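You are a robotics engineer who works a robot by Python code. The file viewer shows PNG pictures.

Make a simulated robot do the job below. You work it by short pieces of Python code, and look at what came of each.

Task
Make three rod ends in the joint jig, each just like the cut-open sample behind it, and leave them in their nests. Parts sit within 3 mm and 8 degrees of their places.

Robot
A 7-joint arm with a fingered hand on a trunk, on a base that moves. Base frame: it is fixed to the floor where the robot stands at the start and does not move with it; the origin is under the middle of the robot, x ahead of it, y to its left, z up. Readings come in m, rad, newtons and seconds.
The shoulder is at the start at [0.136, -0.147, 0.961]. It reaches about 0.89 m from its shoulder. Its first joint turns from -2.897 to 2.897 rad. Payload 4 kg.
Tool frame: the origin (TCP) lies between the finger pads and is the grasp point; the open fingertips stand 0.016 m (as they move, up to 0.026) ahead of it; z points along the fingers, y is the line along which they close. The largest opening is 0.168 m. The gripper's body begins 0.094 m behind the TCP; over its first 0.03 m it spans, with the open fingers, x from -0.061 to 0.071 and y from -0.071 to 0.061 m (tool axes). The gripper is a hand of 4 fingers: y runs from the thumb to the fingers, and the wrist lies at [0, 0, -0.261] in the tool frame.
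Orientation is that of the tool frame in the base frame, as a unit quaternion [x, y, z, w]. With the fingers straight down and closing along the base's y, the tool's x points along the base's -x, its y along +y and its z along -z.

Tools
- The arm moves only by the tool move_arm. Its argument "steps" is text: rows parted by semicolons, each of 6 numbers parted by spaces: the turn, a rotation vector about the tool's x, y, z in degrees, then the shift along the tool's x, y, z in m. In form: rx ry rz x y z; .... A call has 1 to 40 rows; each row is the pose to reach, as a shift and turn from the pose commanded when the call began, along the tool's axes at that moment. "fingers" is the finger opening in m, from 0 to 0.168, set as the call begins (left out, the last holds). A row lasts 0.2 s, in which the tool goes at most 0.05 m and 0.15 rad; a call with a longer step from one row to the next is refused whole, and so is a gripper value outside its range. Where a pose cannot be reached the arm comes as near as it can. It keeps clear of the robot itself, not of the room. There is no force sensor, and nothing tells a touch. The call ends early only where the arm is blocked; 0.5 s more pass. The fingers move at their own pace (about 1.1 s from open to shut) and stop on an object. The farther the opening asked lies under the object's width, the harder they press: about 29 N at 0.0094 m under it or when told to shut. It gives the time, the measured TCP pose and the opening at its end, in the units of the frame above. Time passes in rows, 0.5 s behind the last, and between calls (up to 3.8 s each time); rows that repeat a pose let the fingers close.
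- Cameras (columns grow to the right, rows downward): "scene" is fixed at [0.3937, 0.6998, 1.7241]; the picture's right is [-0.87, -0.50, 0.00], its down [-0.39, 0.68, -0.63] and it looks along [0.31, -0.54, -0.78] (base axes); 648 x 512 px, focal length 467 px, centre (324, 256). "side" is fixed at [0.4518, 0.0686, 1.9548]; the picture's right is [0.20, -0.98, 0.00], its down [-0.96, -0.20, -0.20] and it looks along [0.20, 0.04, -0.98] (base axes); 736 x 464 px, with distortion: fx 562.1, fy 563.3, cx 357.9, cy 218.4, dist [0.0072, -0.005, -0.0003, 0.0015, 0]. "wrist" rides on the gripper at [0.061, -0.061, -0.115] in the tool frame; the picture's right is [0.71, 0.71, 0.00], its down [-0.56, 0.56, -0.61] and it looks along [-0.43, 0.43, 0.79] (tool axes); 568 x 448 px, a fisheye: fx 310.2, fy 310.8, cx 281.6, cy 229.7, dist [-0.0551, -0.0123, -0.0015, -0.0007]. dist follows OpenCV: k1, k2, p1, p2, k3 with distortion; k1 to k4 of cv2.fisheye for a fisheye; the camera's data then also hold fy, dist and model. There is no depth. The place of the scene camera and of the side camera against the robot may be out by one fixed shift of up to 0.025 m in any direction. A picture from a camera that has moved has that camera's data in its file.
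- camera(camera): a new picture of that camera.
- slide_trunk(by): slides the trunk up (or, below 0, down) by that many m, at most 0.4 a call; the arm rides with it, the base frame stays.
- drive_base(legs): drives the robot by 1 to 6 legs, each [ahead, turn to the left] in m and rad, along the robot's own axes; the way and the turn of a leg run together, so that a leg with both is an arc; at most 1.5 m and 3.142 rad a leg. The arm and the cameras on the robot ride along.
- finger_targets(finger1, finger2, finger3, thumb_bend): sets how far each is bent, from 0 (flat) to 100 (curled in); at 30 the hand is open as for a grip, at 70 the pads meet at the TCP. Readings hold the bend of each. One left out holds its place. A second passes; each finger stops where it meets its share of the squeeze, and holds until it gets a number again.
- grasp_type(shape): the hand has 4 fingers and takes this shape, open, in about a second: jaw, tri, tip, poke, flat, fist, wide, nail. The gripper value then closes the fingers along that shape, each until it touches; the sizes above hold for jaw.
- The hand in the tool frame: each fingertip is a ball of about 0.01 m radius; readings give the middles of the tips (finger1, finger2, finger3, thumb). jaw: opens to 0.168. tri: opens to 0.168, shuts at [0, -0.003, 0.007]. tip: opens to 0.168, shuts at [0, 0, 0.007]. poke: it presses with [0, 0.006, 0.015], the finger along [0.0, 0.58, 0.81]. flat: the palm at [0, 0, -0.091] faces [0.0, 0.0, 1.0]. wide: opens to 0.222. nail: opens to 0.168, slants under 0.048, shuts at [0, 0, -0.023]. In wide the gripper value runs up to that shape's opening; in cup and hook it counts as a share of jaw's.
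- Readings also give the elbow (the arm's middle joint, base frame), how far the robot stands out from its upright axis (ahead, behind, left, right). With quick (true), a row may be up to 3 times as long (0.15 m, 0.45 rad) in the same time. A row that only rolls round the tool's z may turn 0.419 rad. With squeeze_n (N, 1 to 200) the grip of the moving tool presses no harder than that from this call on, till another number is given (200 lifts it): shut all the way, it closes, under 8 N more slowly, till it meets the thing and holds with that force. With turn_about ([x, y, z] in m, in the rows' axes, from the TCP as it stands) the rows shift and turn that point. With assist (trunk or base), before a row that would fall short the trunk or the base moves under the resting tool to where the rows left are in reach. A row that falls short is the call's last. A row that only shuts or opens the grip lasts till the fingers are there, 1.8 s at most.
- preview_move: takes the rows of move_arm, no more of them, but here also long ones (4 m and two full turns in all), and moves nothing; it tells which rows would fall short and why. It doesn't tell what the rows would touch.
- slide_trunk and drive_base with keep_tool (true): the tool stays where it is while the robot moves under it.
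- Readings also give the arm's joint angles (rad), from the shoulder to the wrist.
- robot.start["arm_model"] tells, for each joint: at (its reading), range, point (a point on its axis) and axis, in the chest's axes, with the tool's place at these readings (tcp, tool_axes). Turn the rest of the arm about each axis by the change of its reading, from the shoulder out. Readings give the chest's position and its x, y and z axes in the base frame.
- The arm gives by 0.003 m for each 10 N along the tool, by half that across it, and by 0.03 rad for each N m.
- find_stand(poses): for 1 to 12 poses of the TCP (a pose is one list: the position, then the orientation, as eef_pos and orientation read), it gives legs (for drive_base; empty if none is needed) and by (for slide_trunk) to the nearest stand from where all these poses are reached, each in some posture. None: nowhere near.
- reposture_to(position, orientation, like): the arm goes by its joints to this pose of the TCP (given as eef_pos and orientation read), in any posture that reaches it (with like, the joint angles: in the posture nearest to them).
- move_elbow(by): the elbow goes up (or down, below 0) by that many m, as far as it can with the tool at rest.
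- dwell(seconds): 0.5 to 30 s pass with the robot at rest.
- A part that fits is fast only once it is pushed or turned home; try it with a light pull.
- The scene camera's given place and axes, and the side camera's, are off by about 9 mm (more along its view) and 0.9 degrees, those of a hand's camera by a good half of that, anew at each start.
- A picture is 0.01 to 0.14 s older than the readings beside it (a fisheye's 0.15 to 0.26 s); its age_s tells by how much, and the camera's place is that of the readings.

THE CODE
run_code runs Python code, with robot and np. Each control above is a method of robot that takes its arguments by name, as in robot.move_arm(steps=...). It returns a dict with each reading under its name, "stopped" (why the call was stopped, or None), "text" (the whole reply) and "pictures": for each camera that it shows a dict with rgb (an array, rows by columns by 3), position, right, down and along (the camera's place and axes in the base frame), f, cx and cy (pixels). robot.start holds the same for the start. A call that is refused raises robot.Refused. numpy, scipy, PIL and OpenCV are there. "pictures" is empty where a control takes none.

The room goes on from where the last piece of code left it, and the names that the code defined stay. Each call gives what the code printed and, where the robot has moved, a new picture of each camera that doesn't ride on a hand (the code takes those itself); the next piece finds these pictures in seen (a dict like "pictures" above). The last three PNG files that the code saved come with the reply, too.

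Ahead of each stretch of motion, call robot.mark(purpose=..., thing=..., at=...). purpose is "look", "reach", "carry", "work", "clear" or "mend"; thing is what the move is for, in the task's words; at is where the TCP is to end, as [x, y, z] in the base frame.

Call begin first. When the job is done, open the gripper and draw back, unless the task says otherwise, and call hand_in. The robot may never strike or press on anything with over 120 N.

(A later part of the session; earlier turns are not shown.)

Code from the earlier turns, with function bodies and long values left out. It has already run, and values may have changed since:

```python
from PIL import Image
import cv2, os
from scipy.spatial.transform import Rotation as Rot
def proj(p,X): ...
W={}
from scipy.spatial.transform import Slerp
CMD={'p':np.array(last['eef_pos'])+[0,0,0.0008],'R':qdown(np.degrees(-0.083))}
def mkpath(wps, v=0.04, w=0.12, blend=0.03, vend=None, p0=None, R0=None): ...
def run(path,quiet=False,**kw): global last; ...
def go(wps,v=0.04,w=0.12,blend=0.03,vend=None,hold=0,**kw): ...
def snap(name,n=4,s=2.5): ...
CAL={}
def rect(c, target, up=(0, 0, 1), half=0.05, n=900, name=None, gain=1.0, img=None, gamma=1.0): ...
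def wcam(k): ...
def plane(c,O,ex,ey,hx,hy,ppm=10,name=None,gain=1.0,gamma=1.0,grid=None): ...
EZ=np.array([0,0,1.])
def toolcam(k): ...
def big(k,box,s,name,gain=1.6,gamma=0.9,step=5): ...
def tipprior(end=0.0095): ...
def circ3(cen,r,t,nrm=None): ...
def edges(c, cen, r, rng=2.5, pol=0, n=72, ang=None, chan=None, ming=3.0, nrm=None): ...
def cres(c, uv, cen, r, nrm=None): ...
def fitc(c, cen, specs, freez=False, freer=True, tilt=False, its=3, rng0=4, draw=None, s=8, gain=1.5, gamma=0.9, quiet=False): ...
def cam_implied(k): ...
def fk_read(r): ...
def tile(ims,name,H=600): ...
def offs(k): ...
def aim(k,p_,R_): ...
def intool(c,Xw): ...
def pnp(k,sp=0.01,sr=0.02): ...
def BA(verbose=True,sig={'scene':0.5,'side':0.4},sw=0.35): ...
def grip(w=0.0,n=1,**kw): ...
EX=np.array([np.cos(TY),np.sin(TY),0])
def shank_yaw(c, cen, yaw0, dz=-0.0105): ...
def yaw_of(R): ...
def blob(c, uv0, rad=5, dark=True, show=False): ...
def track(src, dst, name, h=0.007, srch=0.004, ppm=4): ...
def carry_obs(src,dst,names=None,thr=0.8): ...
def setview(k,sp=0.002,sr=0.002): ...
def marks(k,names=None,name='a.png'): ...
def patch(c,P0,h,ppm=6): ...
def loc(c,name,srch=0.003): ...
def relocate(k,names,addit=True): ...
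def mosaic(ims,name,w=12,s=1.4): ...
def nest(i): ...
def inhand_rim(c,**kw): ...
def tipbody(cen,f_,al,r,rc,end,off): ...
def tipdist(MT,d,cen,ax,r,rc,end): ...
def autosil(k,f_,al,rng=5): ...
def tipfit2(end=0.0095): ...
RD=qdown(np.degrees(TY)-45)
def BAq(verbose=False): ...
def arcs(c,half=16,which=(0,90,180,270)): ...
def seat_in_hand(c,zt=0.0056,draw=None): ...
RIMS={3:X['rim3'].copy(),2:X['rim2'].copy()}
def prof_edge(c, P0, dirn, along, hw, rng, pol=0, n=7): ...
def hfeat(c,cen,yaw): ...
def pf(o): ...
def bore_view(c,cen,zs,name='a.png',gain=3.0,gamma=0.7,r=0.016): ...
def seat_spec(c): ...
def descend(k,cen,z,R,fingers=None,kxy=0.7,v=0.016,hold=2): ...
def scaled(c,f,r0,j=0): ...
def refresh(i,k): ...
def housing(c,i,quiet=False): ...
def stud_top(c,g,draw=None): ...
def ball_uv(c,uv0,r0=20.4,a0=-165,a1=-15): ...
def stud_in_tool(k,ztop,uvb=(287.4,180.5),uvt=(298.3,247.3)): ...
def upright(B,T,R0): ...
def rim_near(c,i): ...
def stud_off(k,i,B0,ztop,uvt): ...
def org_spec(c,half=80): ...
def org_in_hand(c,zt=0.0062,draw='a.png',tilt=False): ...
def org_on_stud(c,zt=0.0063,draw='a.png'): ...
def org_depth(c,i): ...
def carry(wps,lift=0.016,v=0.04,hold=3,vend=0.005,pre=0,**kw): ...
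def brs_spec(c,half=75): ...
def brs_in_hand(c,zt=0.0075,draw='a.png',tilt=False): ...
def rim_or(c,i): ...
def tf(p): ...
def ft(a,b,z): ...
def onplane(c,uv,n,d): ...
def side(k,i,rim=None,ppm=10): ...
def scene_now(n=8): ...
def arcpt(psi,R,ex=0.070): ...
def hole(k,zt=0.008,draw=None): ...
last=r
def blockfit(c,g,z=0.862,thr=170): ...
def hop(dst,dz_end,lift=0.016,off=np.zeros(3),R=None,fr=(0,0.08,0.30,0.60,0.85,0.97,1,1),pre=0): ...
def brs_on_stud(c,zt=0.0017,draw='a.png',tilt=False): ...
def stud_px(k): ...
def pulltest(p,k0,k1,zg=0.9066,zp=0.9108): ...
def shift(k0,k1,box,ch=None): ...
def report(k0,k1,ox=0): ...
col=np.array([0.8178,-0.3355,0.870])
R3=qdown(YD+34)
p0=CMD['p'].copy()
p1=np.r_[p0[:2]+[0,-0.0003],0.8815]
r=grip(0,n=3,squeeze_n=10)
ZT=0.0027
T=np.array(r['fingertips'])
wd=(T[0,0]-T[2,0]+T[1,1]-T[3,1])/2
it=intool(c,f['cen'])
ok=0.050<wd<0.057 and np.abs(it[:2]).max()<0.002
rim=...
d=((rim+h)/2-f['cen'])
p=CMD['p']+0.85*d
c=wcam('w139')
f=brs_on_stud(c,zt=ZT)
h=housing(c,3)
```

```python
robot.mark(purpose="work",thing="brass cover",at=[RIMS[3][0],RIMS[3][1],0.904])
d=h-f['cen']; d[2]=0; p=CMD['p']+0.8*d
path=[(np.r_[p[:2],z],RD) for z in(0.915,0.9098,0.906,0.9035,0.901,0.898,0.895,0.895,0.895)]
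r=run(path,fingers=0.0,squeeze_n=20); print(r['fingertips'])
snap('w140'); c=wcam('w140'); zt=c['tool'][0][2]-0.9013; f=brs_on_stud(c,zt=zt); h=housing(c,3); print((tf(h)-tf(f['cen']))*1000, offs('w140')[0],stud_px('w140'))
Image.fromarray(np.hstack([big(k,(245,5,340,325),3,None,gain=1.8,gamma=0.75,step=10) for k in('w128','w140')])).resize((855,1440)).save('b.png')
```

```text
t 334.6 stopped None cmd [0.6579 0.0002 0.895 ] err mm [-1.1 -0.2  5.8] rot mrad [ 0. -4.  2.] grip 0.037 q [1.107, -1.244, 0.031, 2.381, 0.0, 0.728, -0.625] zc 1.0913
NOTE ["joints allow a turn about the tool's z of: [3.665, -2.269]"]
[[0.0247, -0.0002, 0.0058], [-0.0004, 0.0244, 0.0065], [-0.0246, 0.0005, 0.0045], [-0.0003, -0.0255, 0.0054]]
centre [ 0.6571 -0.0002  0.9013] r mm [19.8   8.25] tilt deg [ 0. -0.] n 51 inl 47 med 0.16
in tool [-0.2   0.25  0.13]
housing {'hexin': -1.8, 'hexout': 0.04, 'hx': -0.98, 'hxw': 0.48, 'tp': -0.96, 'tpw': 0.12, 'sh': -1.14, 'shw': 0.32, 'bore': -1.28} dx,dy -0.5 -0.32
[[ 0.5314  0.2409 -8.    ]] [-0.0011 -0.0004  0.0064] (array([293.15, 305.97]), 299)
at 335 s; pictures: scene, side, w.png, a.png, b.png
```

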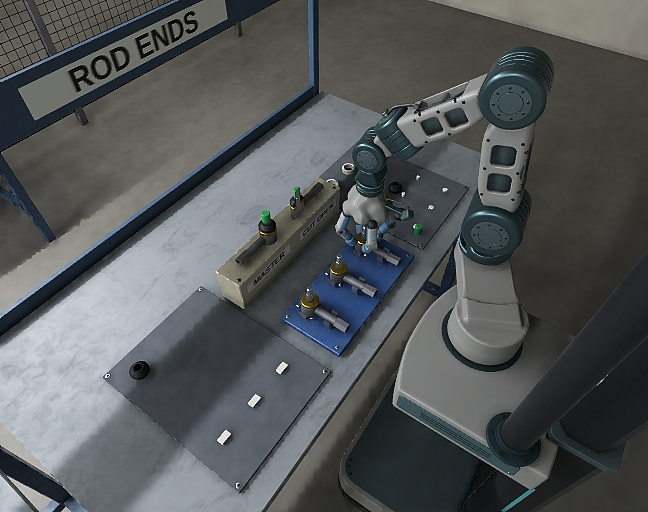

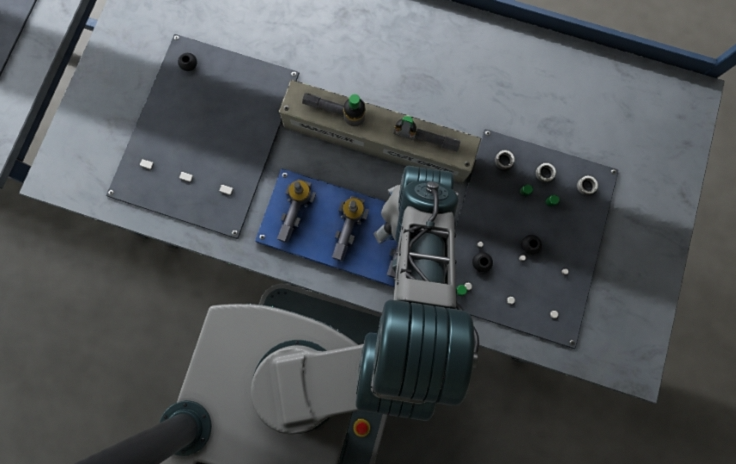

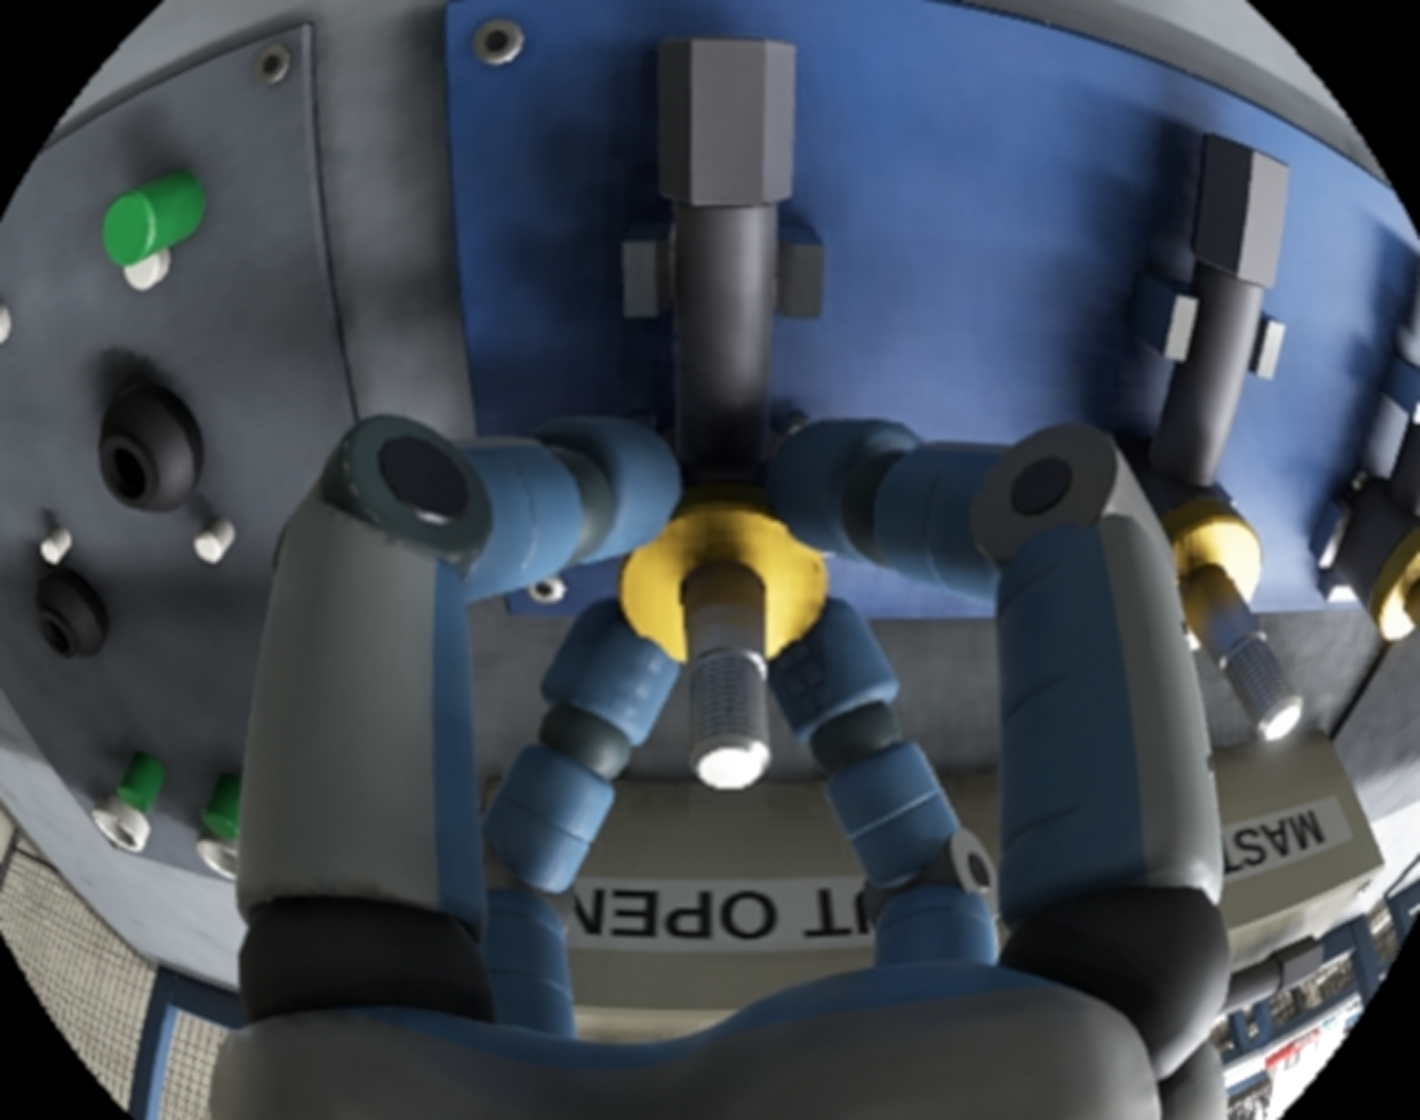

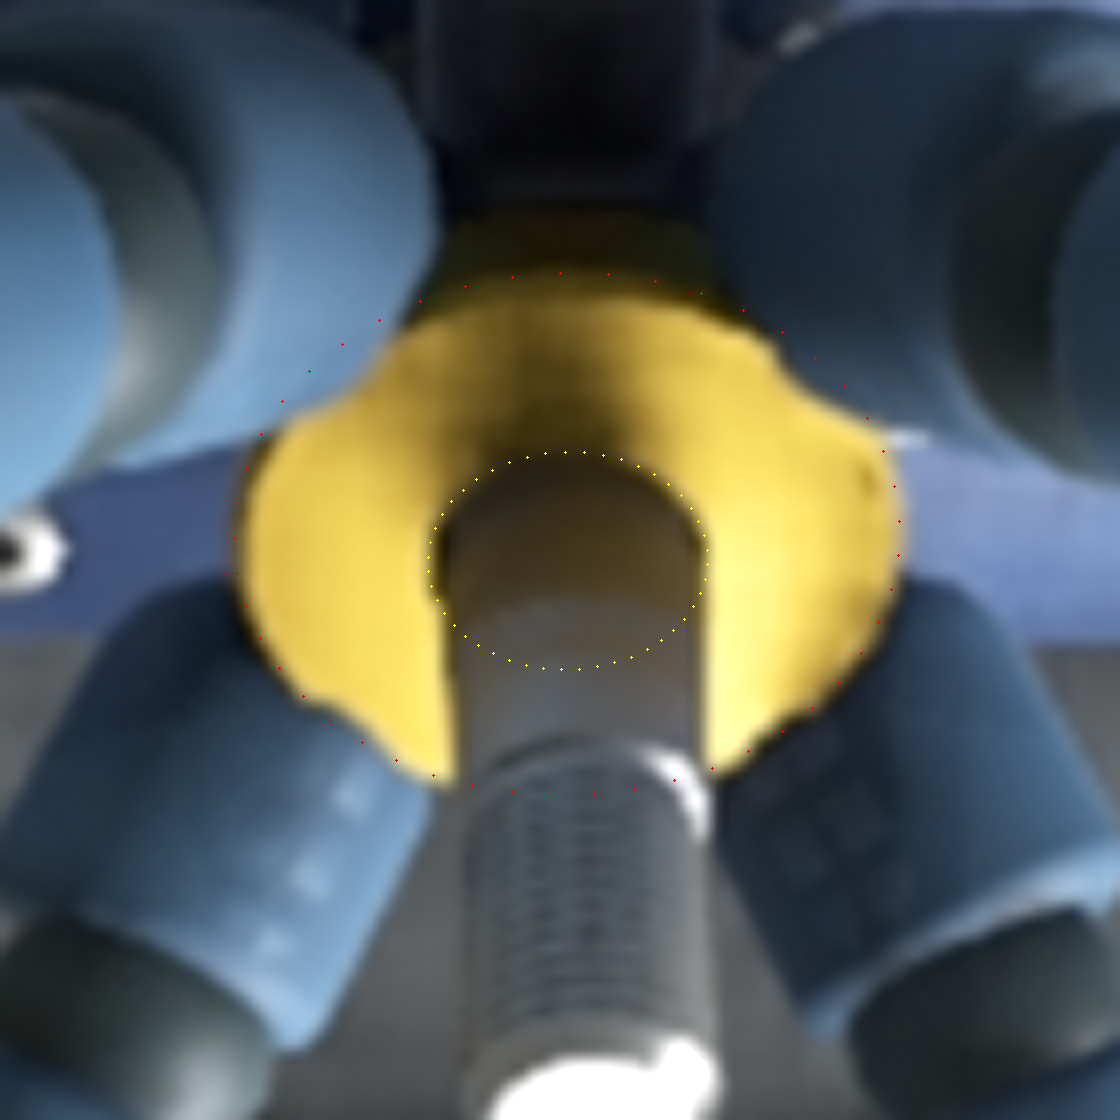

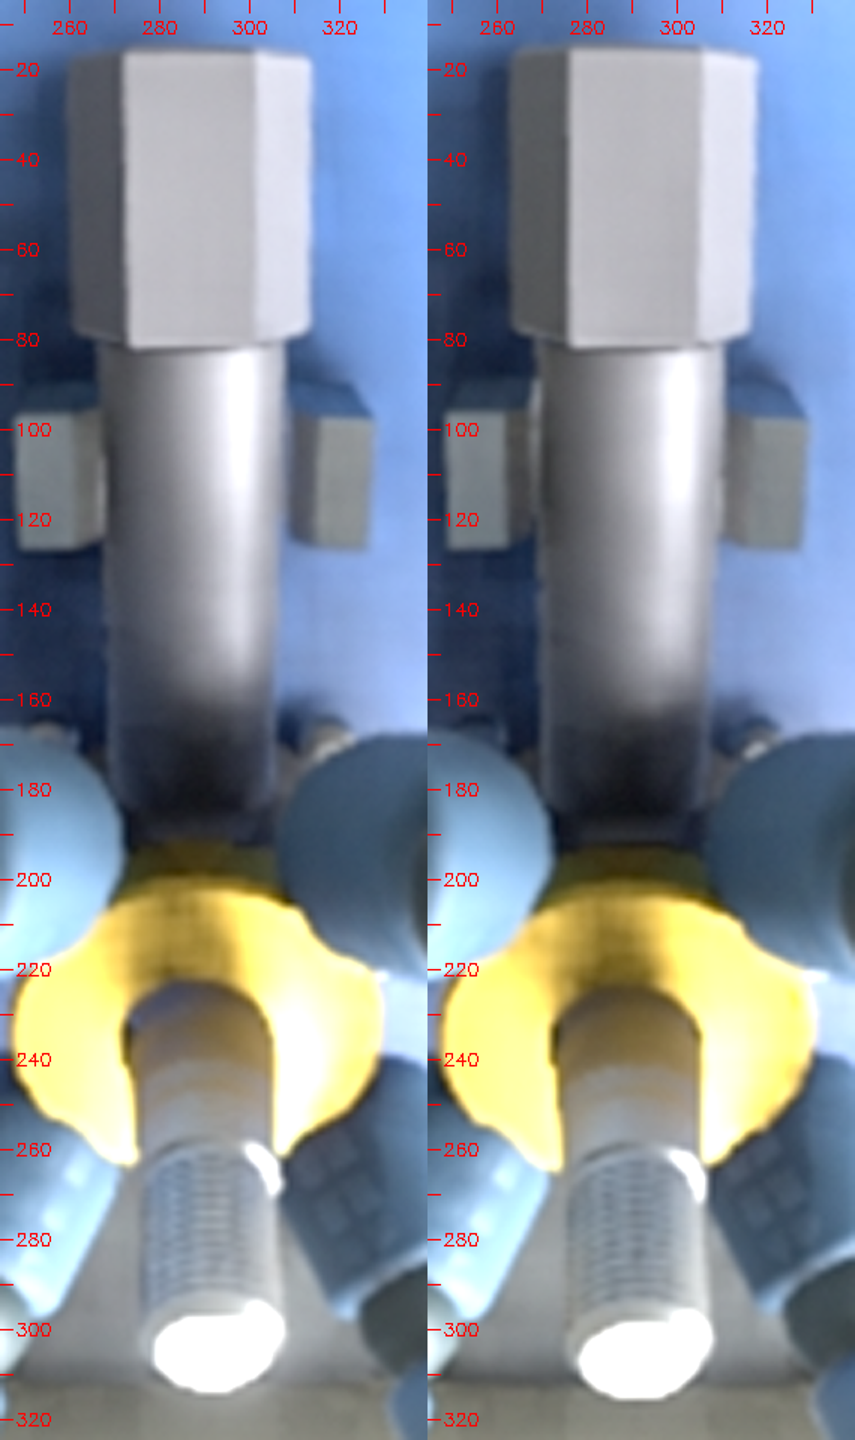

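```python
pulltest(p,'w141','w142',zg=0.9062,zp=0.9128)
report('w141','w142',-2)
```

```text
t 335.7 stopped None cmd [0.6579 0.0002 0.9062] err mm [0.  0.9 0.4] rot mrad [1. 2. 4.] grip 0.0444 q [1.103, -1.243, 0.017, 2.374, 0.0, 0.749, -0.621] zc 1.0907
NOTE ["joints allow a turn about the tool's z of: [3.665, -2.269]"]
t 336.7 stopped None cmd [0.6579 0.0002 0.9062] err mm [-0.1  0.7  0. ] rot mrad [1. 2. 4.] grip 0.0363 q [1.101, -1.243, 0.019, 2.374, 0.0, 0.749, -0.621] zc 1.0907
NOTE ["joints allow a turn about the tool's z of: [3.665, -2.269]"]
[[0.0256, -0.0004, 0.0065], [-0.0007, 0.0253, 0.0069], [-0.026, 0.0001, 0.0065], [-0.0003, -0.0262, 0.0065]]
t 337.6 stopped None cmd [0.6579 0.0002 0.9128] err mm [-0.5 -0.5 -0.8] rot mrad [0. 0. 2.] grip 0.0365 q [1.101, -1.244, 0.0, 2.37, 0.0, 0.771, -0.621] zc 1.0907
NOTE ["joints allow a turn about the tool's z of: [3.665, -2.269]"]
[[0.0256, -0.0004, 0.0065], [0.0002, 0.0255, 0.0057], [-0.026, 0.0001, 0.0065], [-0.0003, -0.0262, 0.0065]]
centre [ 0.6568 -0.0004  0.9013] r mm [19.8   8.25] tilt deg [ 0. -0.] n 52 inl 46 med 0.08
in tool [-0.2  -0.86  5.  ]
w141 [0.6574 0.0003 0.9063] (array([290.09, 294.55]), 288)
centre [0.6566 0.0001 0.9067] r mm [19.8   8.25] tilt deg [ 0. -0.] n 50 inl 42 med 0.15
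in tool [ 0.05 -0.92  5.  ]
w142 [0.6574 0.0006 0.9117] (array([291.15, 292.36]), 305)
hexend (array([0.47, 1.24]), np.float64(0.97)); hexin (array([-0.08,  0.28]), np.float64(0.97)); cradleR (array([-1.  , -0.73]), np.float64(0.83)); pinR (array([-0.7 , -1.71]), np.float64(0.9)); junction (array([-0.4 ,  0.07]), np.float64(0.96)); coverlow (array([ 0.52, -0.13]), np.float64(0.89)); hole (array([ 0.1 , -0.53]), np.float64(0.87)); step (array([ 1.07, -1.41]), np.float64(0.9)); jigedge (array([ 1.86, -2.79]), np.float64(0.65)); nest3 (array([ 3.22, -2.45]), np.float64(0.98));
at 338 s; pictures: scene, side, w.png, a.png
```

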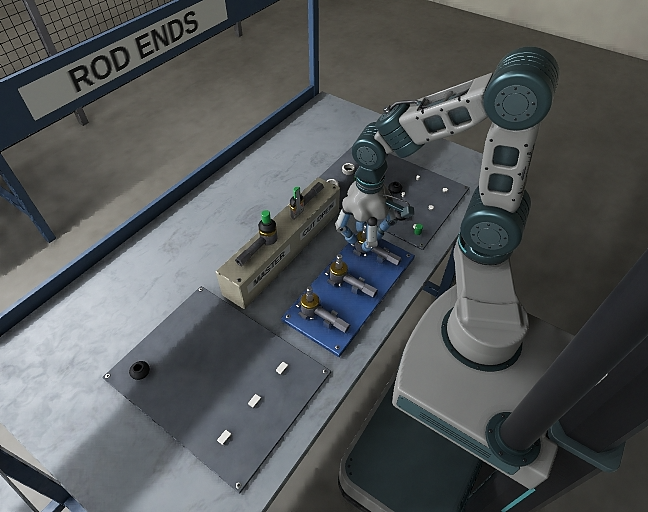

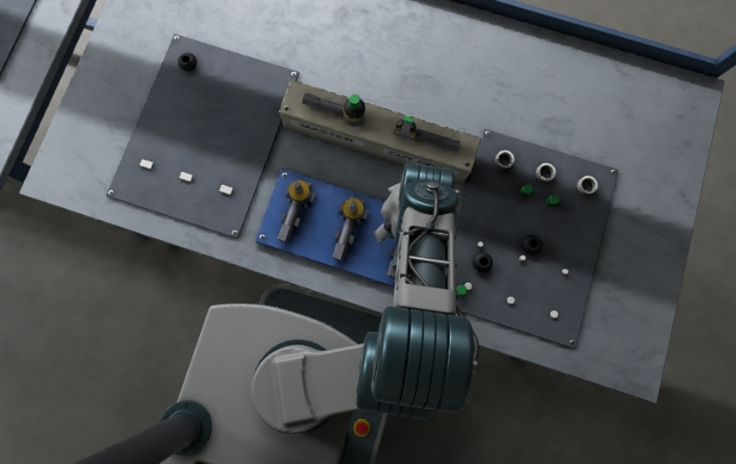

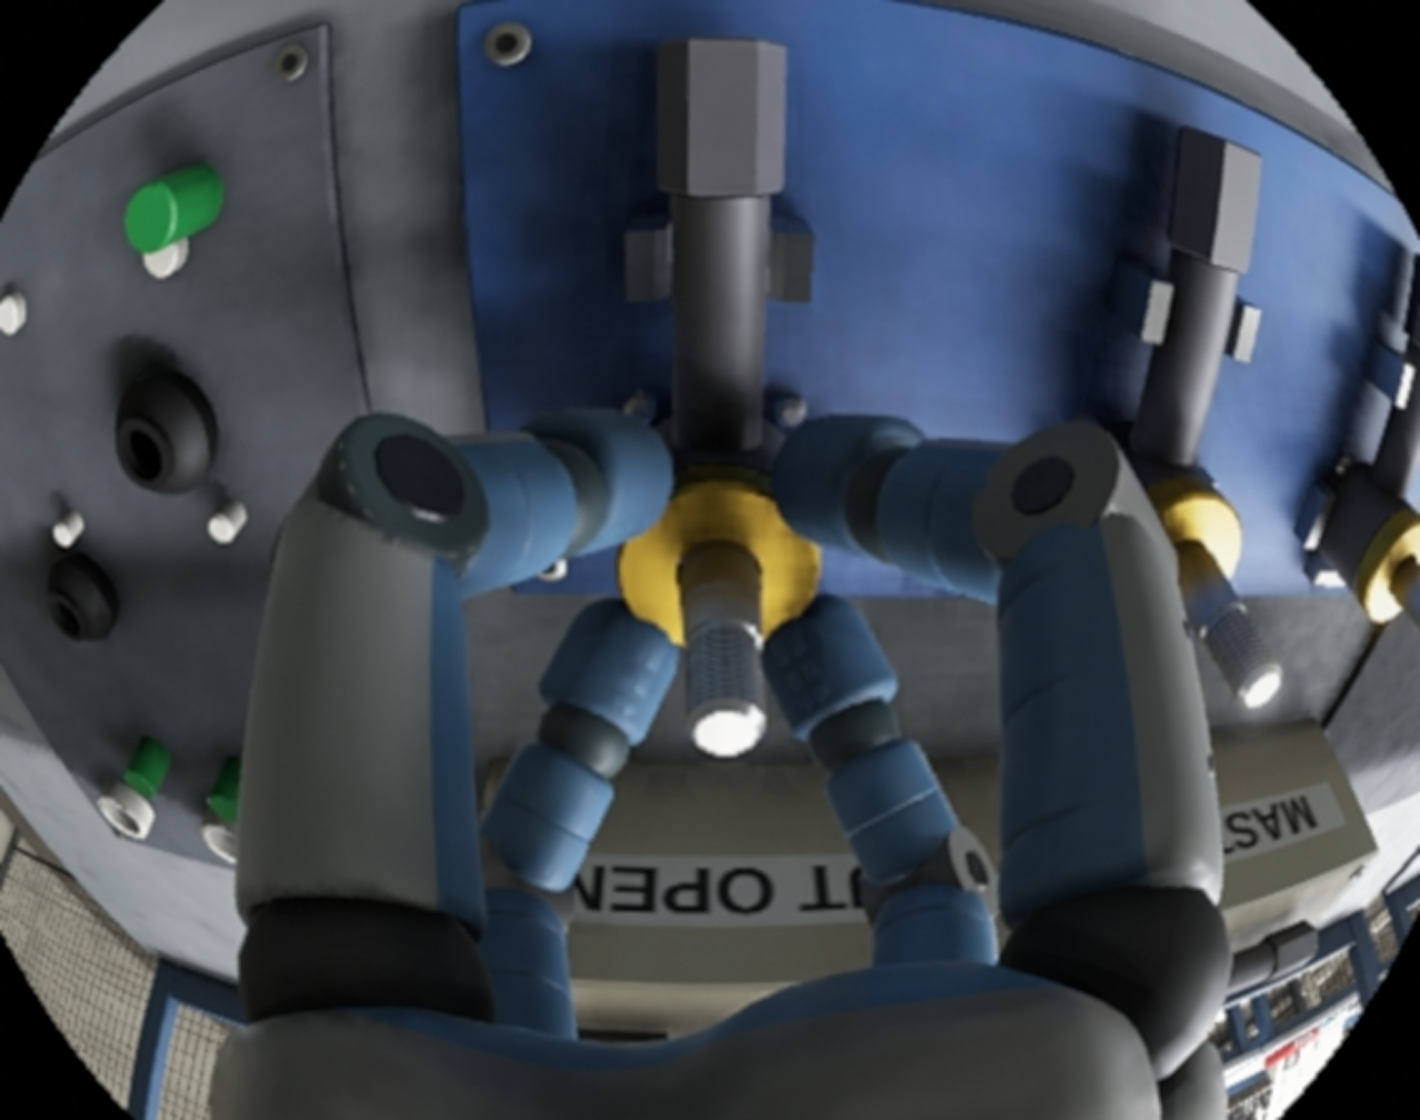

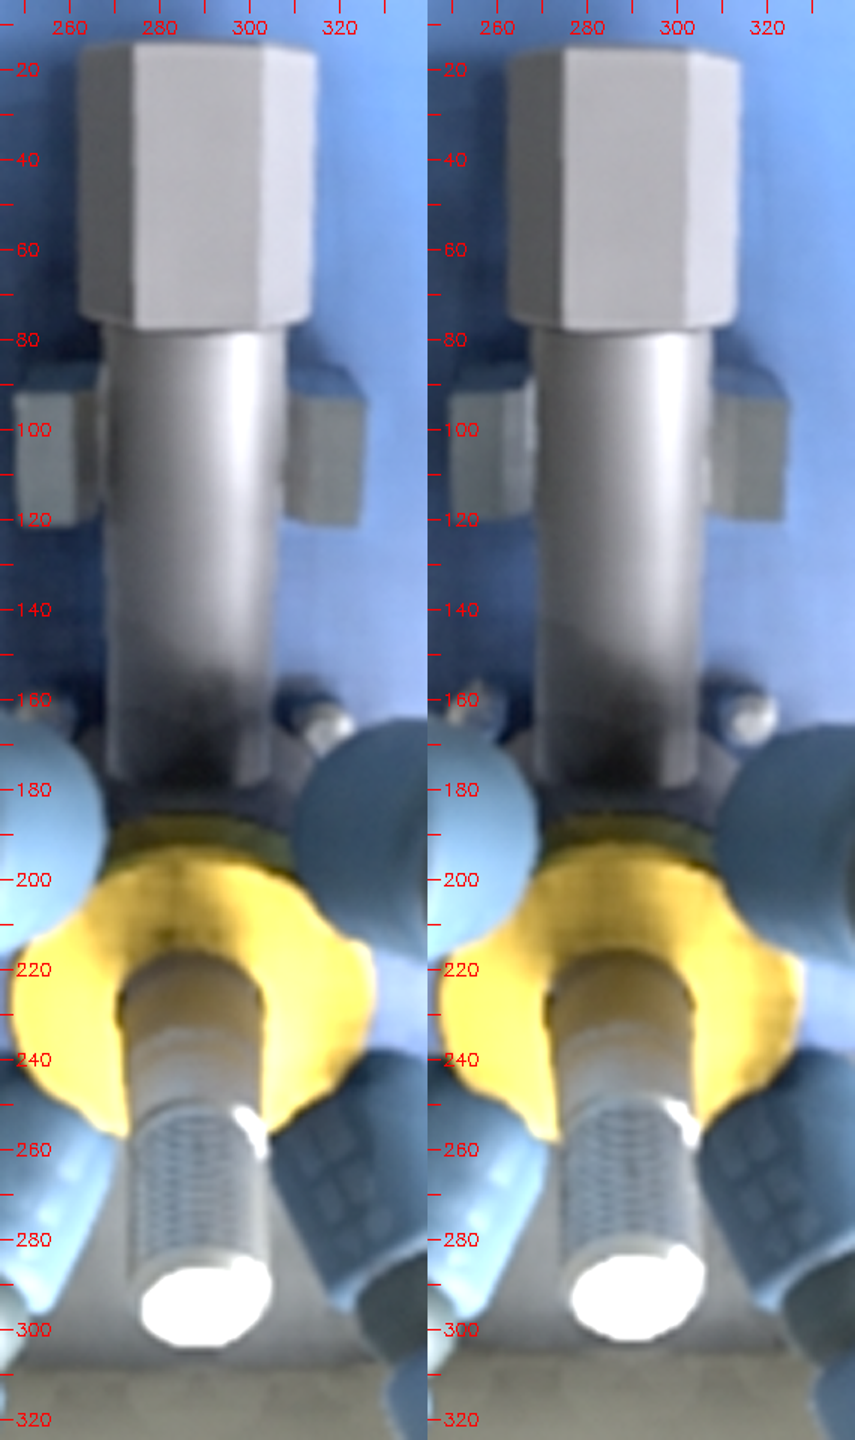

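```python
r=run([(np.r_[p[:2],z],RD) for z in(0.9095,0.9065,0.905)])
robot.mark(purpose="clear",thing="brass cover",at=[p[0],p[1],0.970])
path=[(CMD['p'],RD)]*2+mkpath([(np.r_[p[:2],0.970],RD)],v=0.025,vend=0.02)
run(path,fingers=0.052,squeeze_n=7)
snap('w143'); c=wcam('w143'); h=housing(c,3)
B={1:np.array([0.6236,-0.1561,0.8555]),2:np.array([0.6772,-0.2434,0.8555]),3:np.array([0.9092,0.5106,0.8555])}
cand=[]
for k in W:
    for j,b in B.items():
        try:
            if W[k]['r']['t']<30: continue
            c=wcam(k); v=b+[0,0,0.01]-c['position']; q=proj(c,b)[0]; dist=np.linalg.norm(v); el=np.degrees(np.arcsin(-v[2]/dist))
            if np.hypot(q[0]-282,q[1]-230)<290 and 10<q[1]<400 and dist<0.36 and v@c['along']>0: cand.append((round(el),k,j,round(dist,3),q.round()))
        except Exception as e: pass
cand.sort(key=lambda x:x[0]); print(cand[:30])
tiles=[]
for el,k,j,dist,q in cand[:20]:
    im=rect(wcam(k),B[j]+[0,0,0.01],half=0.028,n=330,gain=2.5,gamma=0.8).copy(); cv2.putText(im,'%s b%d %d'%(k,j,el),(5,20),0,0.6,(255,255,0),2); tiles.append(im)
Image.fromarray(np.vstack([np.hstack(tiles[i:i+5]) for i in range(0,len(tiles),5)])).save('a.png')
```

```text
t 338.4 stopped None cmd [0.6579 0.0002 0.905 ] err mm [ 0.1 -0.2  0.5] rot mrad [-1. -2.  6.] grip 0.0363 q [1.101, -1.241, 0.016, 2.377, 0.0, 0.745, -0.623] zc 1.0909
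NOTE ["joints allow a turn about the tool's z of: [3.665, -2.269]"]
t 340.8 stopped None cmd [0.6579 0.0002 0.97  ] err mm [ 0.7 -3.7 -0.8] rot mrad [0. 0. 6.] grip 0.0531 q [1.098, -1.227, -0.134, 2.278, 0.0, 0.997, -0.634] zc 1.0907
NOTE ["joints allow a turn about the tool's z of: [3.84, -2.269]"]
housing {'hexin': 0.08, 'hexout': 1.52, 'hx': -1.7, 'hxw': 0.72, 'tp': -1.72, 'tpw': 0.28, 'sh': 0.64, 'shw': -3.64, 'bore': -1.44} dx,dy 1.18 -0.97
[(20, 'w109', 3, np.float64(0.357), array([534., 303.])), (20, 'w110', 3, np.float64(0.357), array([534., 302.])), (20, 'w125', 3, np.float64(0.357), array([360., 387.])), (21, 'w108', 3, np.float64(0.358), array([531., 299.])), (21, 'w124', 3, np.float64(0.358), array([360., 383.])), (24, 'w83', 3, np.float64(0.301), array([425., 346.])), (24, 'w84', 3, np.float64(0.3), array([427., 345.])), (24, 'w103', 3, np.float64(0.286), array([563., 238.])), (25, 'w98', 3, np.float64(0.286), array([560., 232.])), (25, 'w99', 3, np.float64(0.287), array([560., 232.])), (25, 'w100', 3, np.float64(0.29), array([561., 234.])), (25, 'w107', 3, np.float64(0.286), array([559., 230.])), (26, 'w18', 3, np.float64(0.295), array([284., 361.])), (26, 'w96', 3, np.float64(0.346), array([488., 301.])), (26, 'w101', 3, np.float64(0.292), array([558., 230.])), (27, 'w102', 3, np.float64(0.293), array([555., 227.])), (29, 'w13', 1, np.float64(0.316), array([ -4., 185.])), (29, 'w82', 3, np.float64(0.313), array([419., 324.])), (29, 'w85', 3, np.float64(0.312), array([420., 323.])), (29, 'w97', 3, np.float64(0.298), array([546., 220.])), (29, 'w128', 1, np.float64(0.315), array([ -3., 188.])), (29, 'w129', 1, np.float64(0.318), array([ -2., 184.])), (29, 'w134', 1, np.float64(0.251), array([409., 321.])), (29, 'w140', 2, np.float64(0.312), array([ 32., 241.])),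 (30, 'w32', 1, np.float64(0.316), array([ -0., 184.])), (30, 'w33', 1, np.float64(0.316), array([ -1., 185.])), (30, 'w38', 2, np.float64(0.315), array([ 35., 236.])), (30, 'w39', 2, np.float64(0.314), array([ 34., 237.])), (30, 'w65', 2, np.float64(0.316), array([ 36., 236.])), (30, 'w66', 2, np.float64(0.316), array([ 36., 236.]))]
at 341 s; pictures: scene, side, w.png, a.png
```

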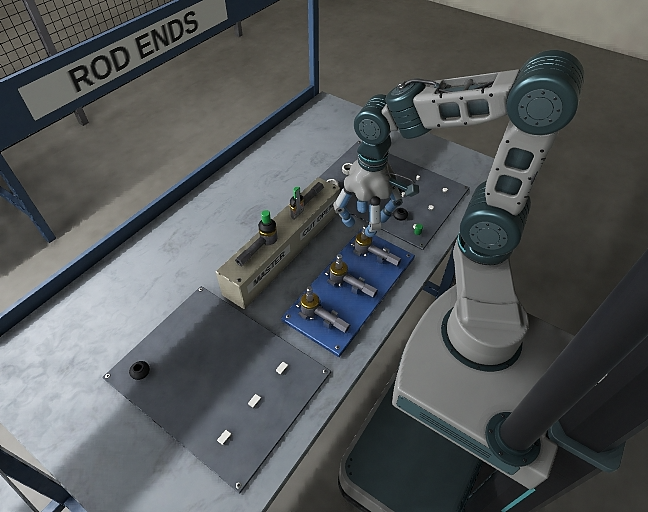

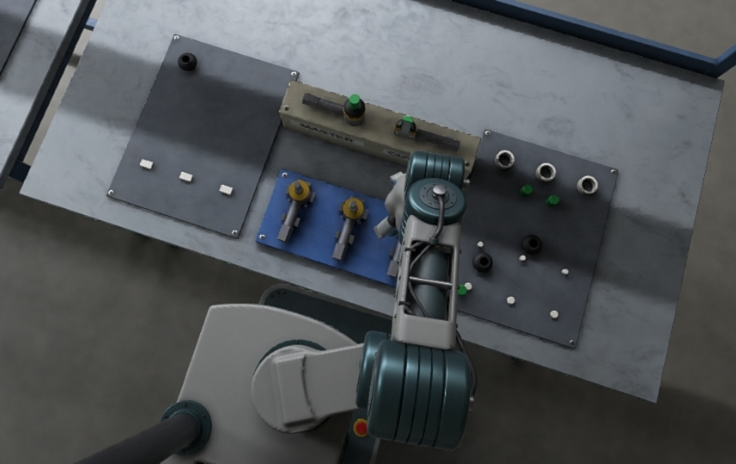

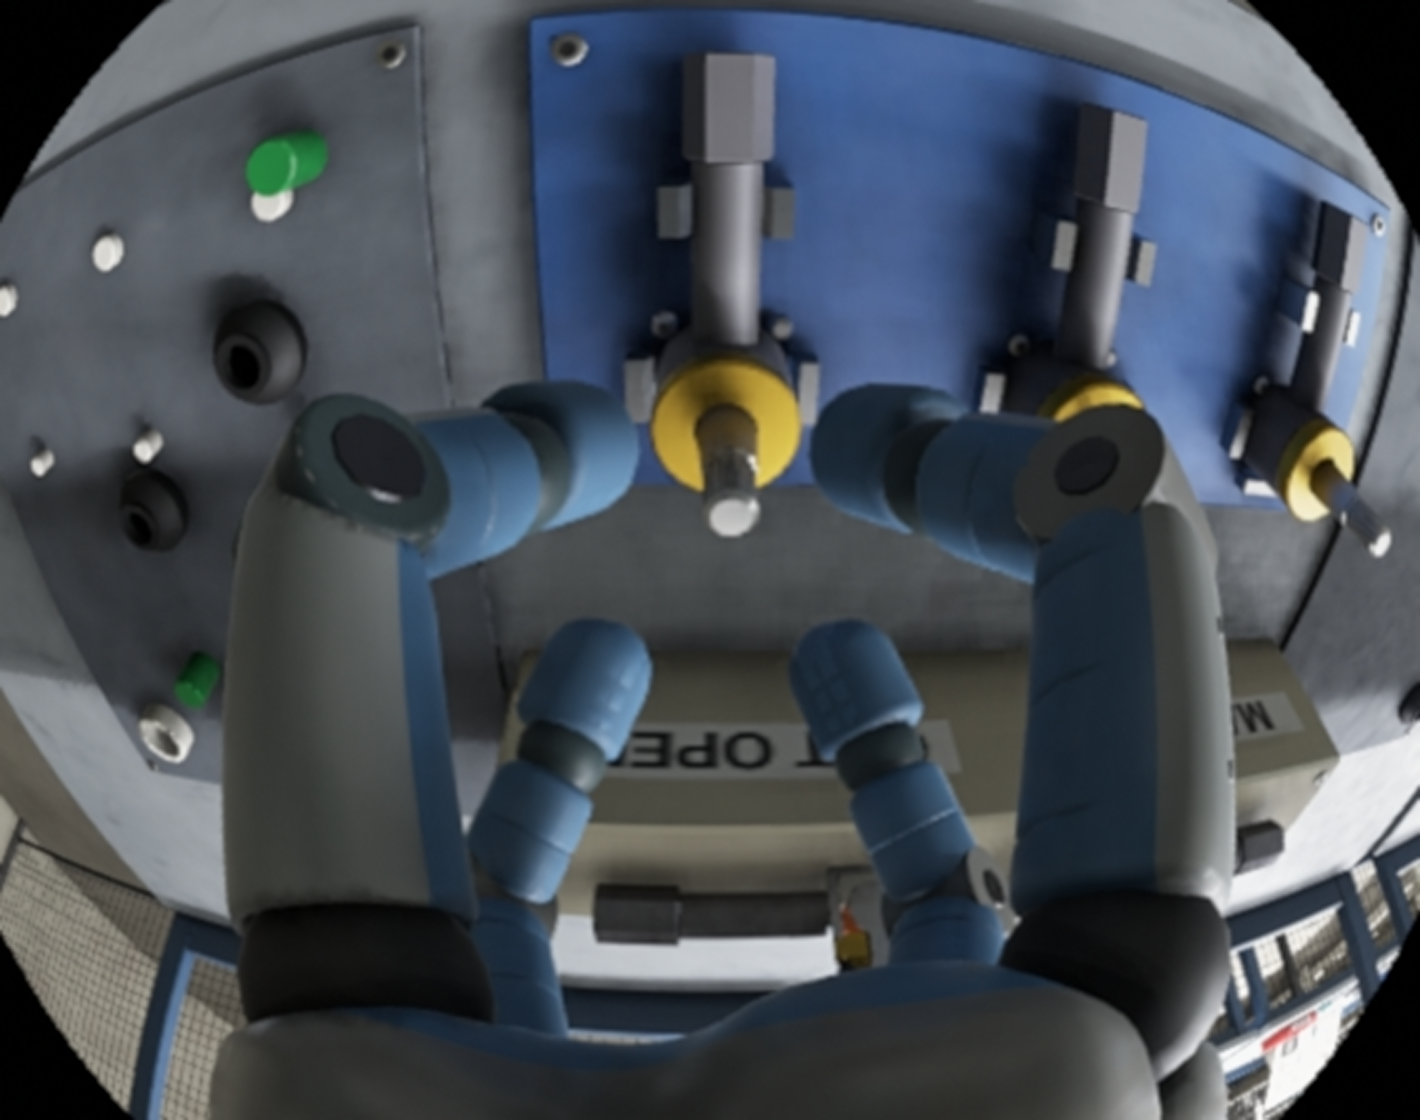

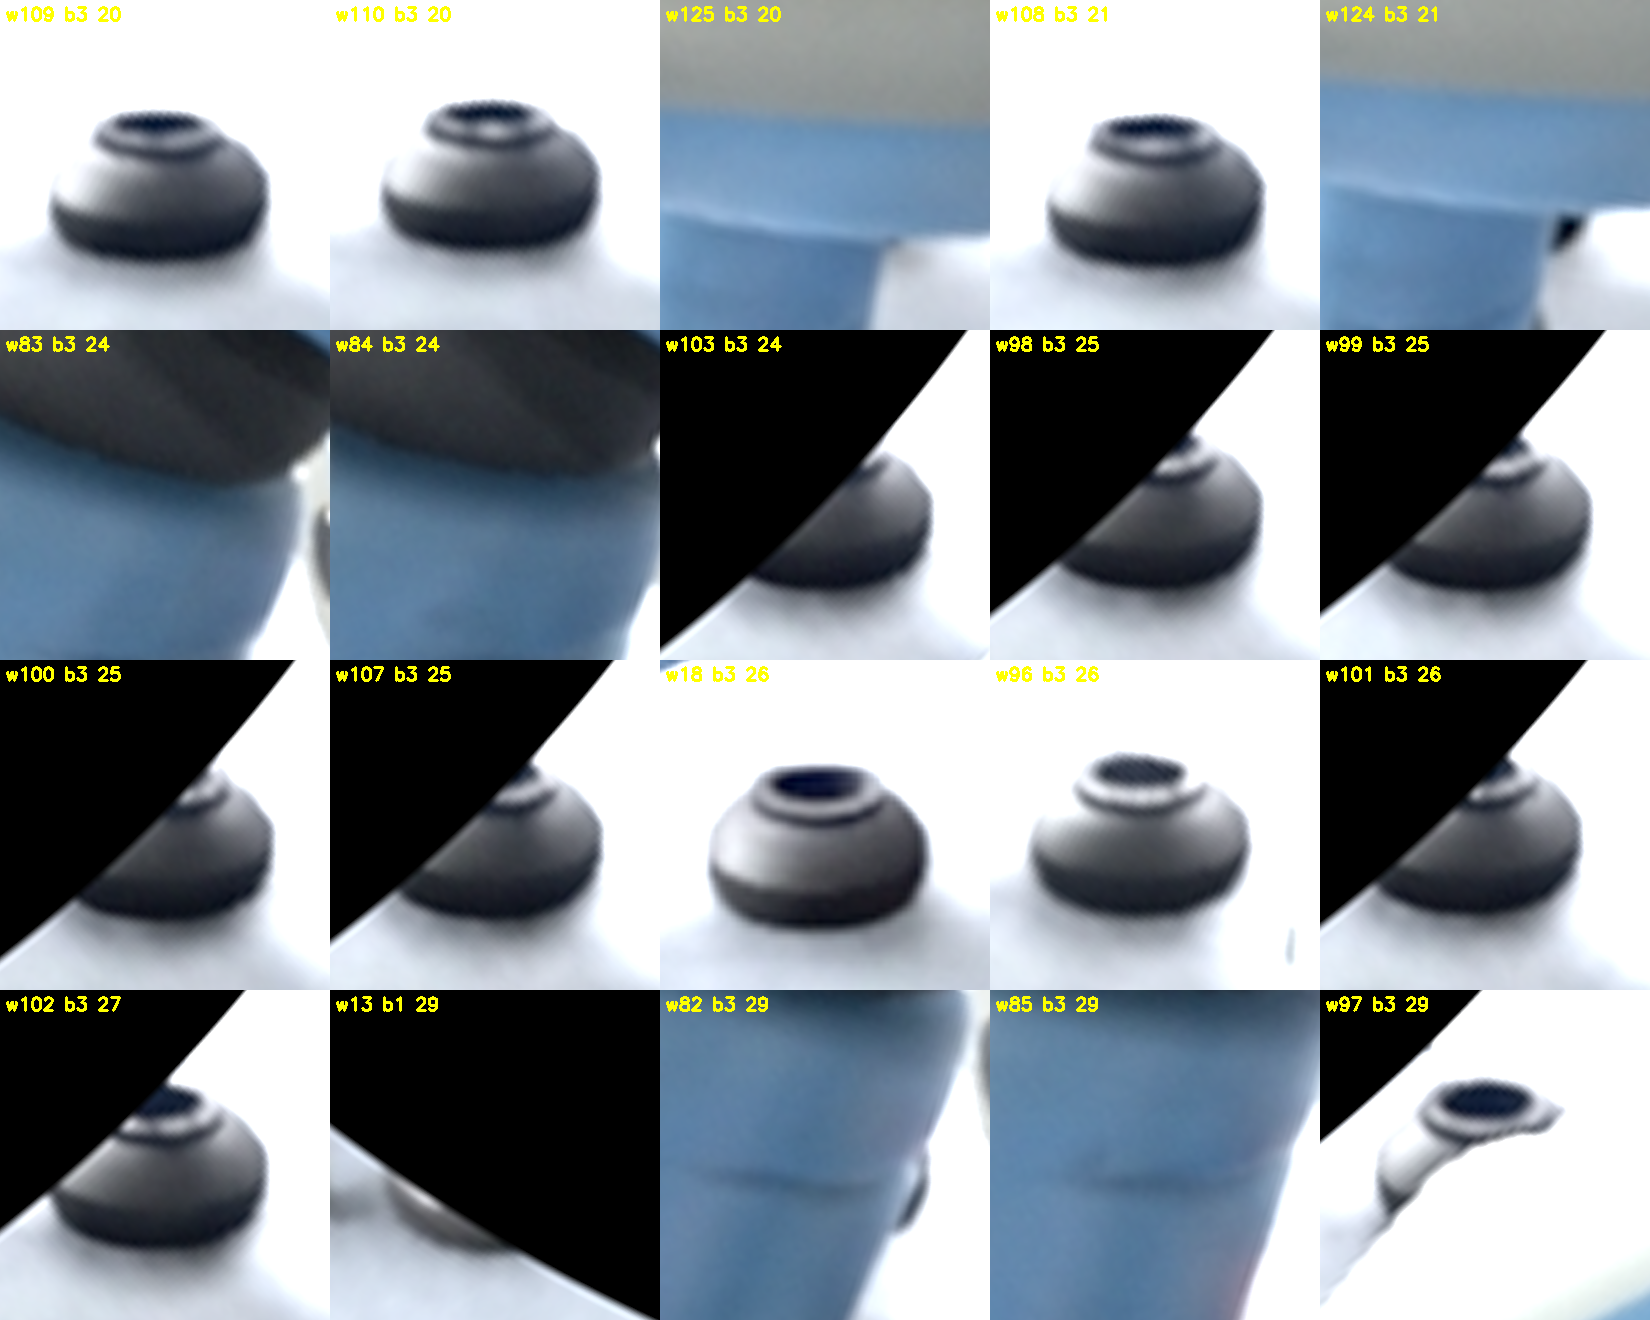

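```python
S0=np.array([0.8142,0.0424,0.99]); cand=[]
for k in W:
    try:
        c=wcam(k); v=S0-c['position']; q=proj(c,S0)[0]; dist=np.linalg.norm(v); el=np.degrees(np.arcsin(-v[2]/dist))
        if np.hypot(q[0]-282,q[1]-230)<290 and 10<q[1]<400 and v@c['along']>0: cand.append((round(dist,3),k,round(el),q.round()))
    except Exception as e: pass
cand.sort(key=lambda x:x[0]); print(cand[:20]); print(list(CAL['C'].keys()))
tiles=[]
for dist,k,el,q in cand[:15]:
    im=rect(wcam(k),S0,half=0.04,n=330,gain=2.0,gamma=0.8).copy(); cv2.putText(im,'%s %.2f %d'%(k,dist,el),(5,20),0,0.6,(255,255,0),2); tiles.append(im)
Image.fromarray(np.vstack([np.hstack(tiles[i:i+5]) for i in range(0,len(tiles),5)])).save('a.png')
tiles=[]
for k,j in(('w18',3),('w134',2),('w136',2),('w140',1),('w109',3),('w133',2)):
    c=wcam(k); v=B[j]+[0,0,0.01]-c['position']; el=np.degrees(np.arcsin(-v[2]/np.linalg.norm(v)))
    im=rect(c,B[j]+[0,0,0.01],half=0.025,n=550,gain=2.2 if j==3 else 3.5,gamma=0.8).copy(); cv2.putText(im,'%s b%d %d %.2f'%(k,j,el,np.linalg.norm(v)),(5,20),0,0.6,(255,0,0),2); tiles.append(im)
Image.fromarray(np.vstack([np.hstack(tiles[i:i+3]) for i in range(0,len(tiles),3)])).save('b.png')
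```

```text
[(np.float64(0.216), 'w2', 35, array([270., 326.])), (np.float64(0.263), 'w126', 20, array([222., 398.])), (np.float64(0.264), 'w70', 20, array([220., 398.])), (np.float64(0.266), 'w63', 20, array([355., 397.])), (np.float64(0.267), 'w51', 19, array([223., 393.])), (np.float64(0.267), 'w143', 20, array([358., 394.])), (np.float64(0.268), 'w132', 21, array([223., 394.])), (np.float64(0.268), 'w138', 20, array([354., 396.])), (np.float64(0.275), 'w57', 18, array([357., 388.])), (np.float64(0.298), 'w44', 17, array([113., 390.])), (np.float64(0.301), 'w78', 17, array([110., 378.])), (np.float64(0.302), 'w86', 18, array([107., 376.])), (np.float64(0.302), 'w87', 18, array([107., 376.])), (np.float64(0.302), 'w111', 18, array([110., 378.])), (np.float64(0.304), 'w121', 17, array([110., 381.])), (np.float64(0.385), 'w1', 43, array([287., 284.])), (np.float64(0.593), 'w0', 21, array([219., 394.]))]
['w0', 'w1', 'w10', 'w11', 'w12', 'w13', 'w14', 'w15', 'w16', 'w17', 'w19', 'w2', 'w20', 'w21', 'w22', 'w23', 'w25', 'w26', 'w27', 'w28', 'w3', 'w31', 'w32', 'w33', 'w34', 'w37', 'w38', 'w39', 'w4', 'w40', 'w5', 'w6', 'w7', 'w8', 'w9', 'scene', 'side', 'w44', 'w45']
at 341 s; pictures: a.png, b.png
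```

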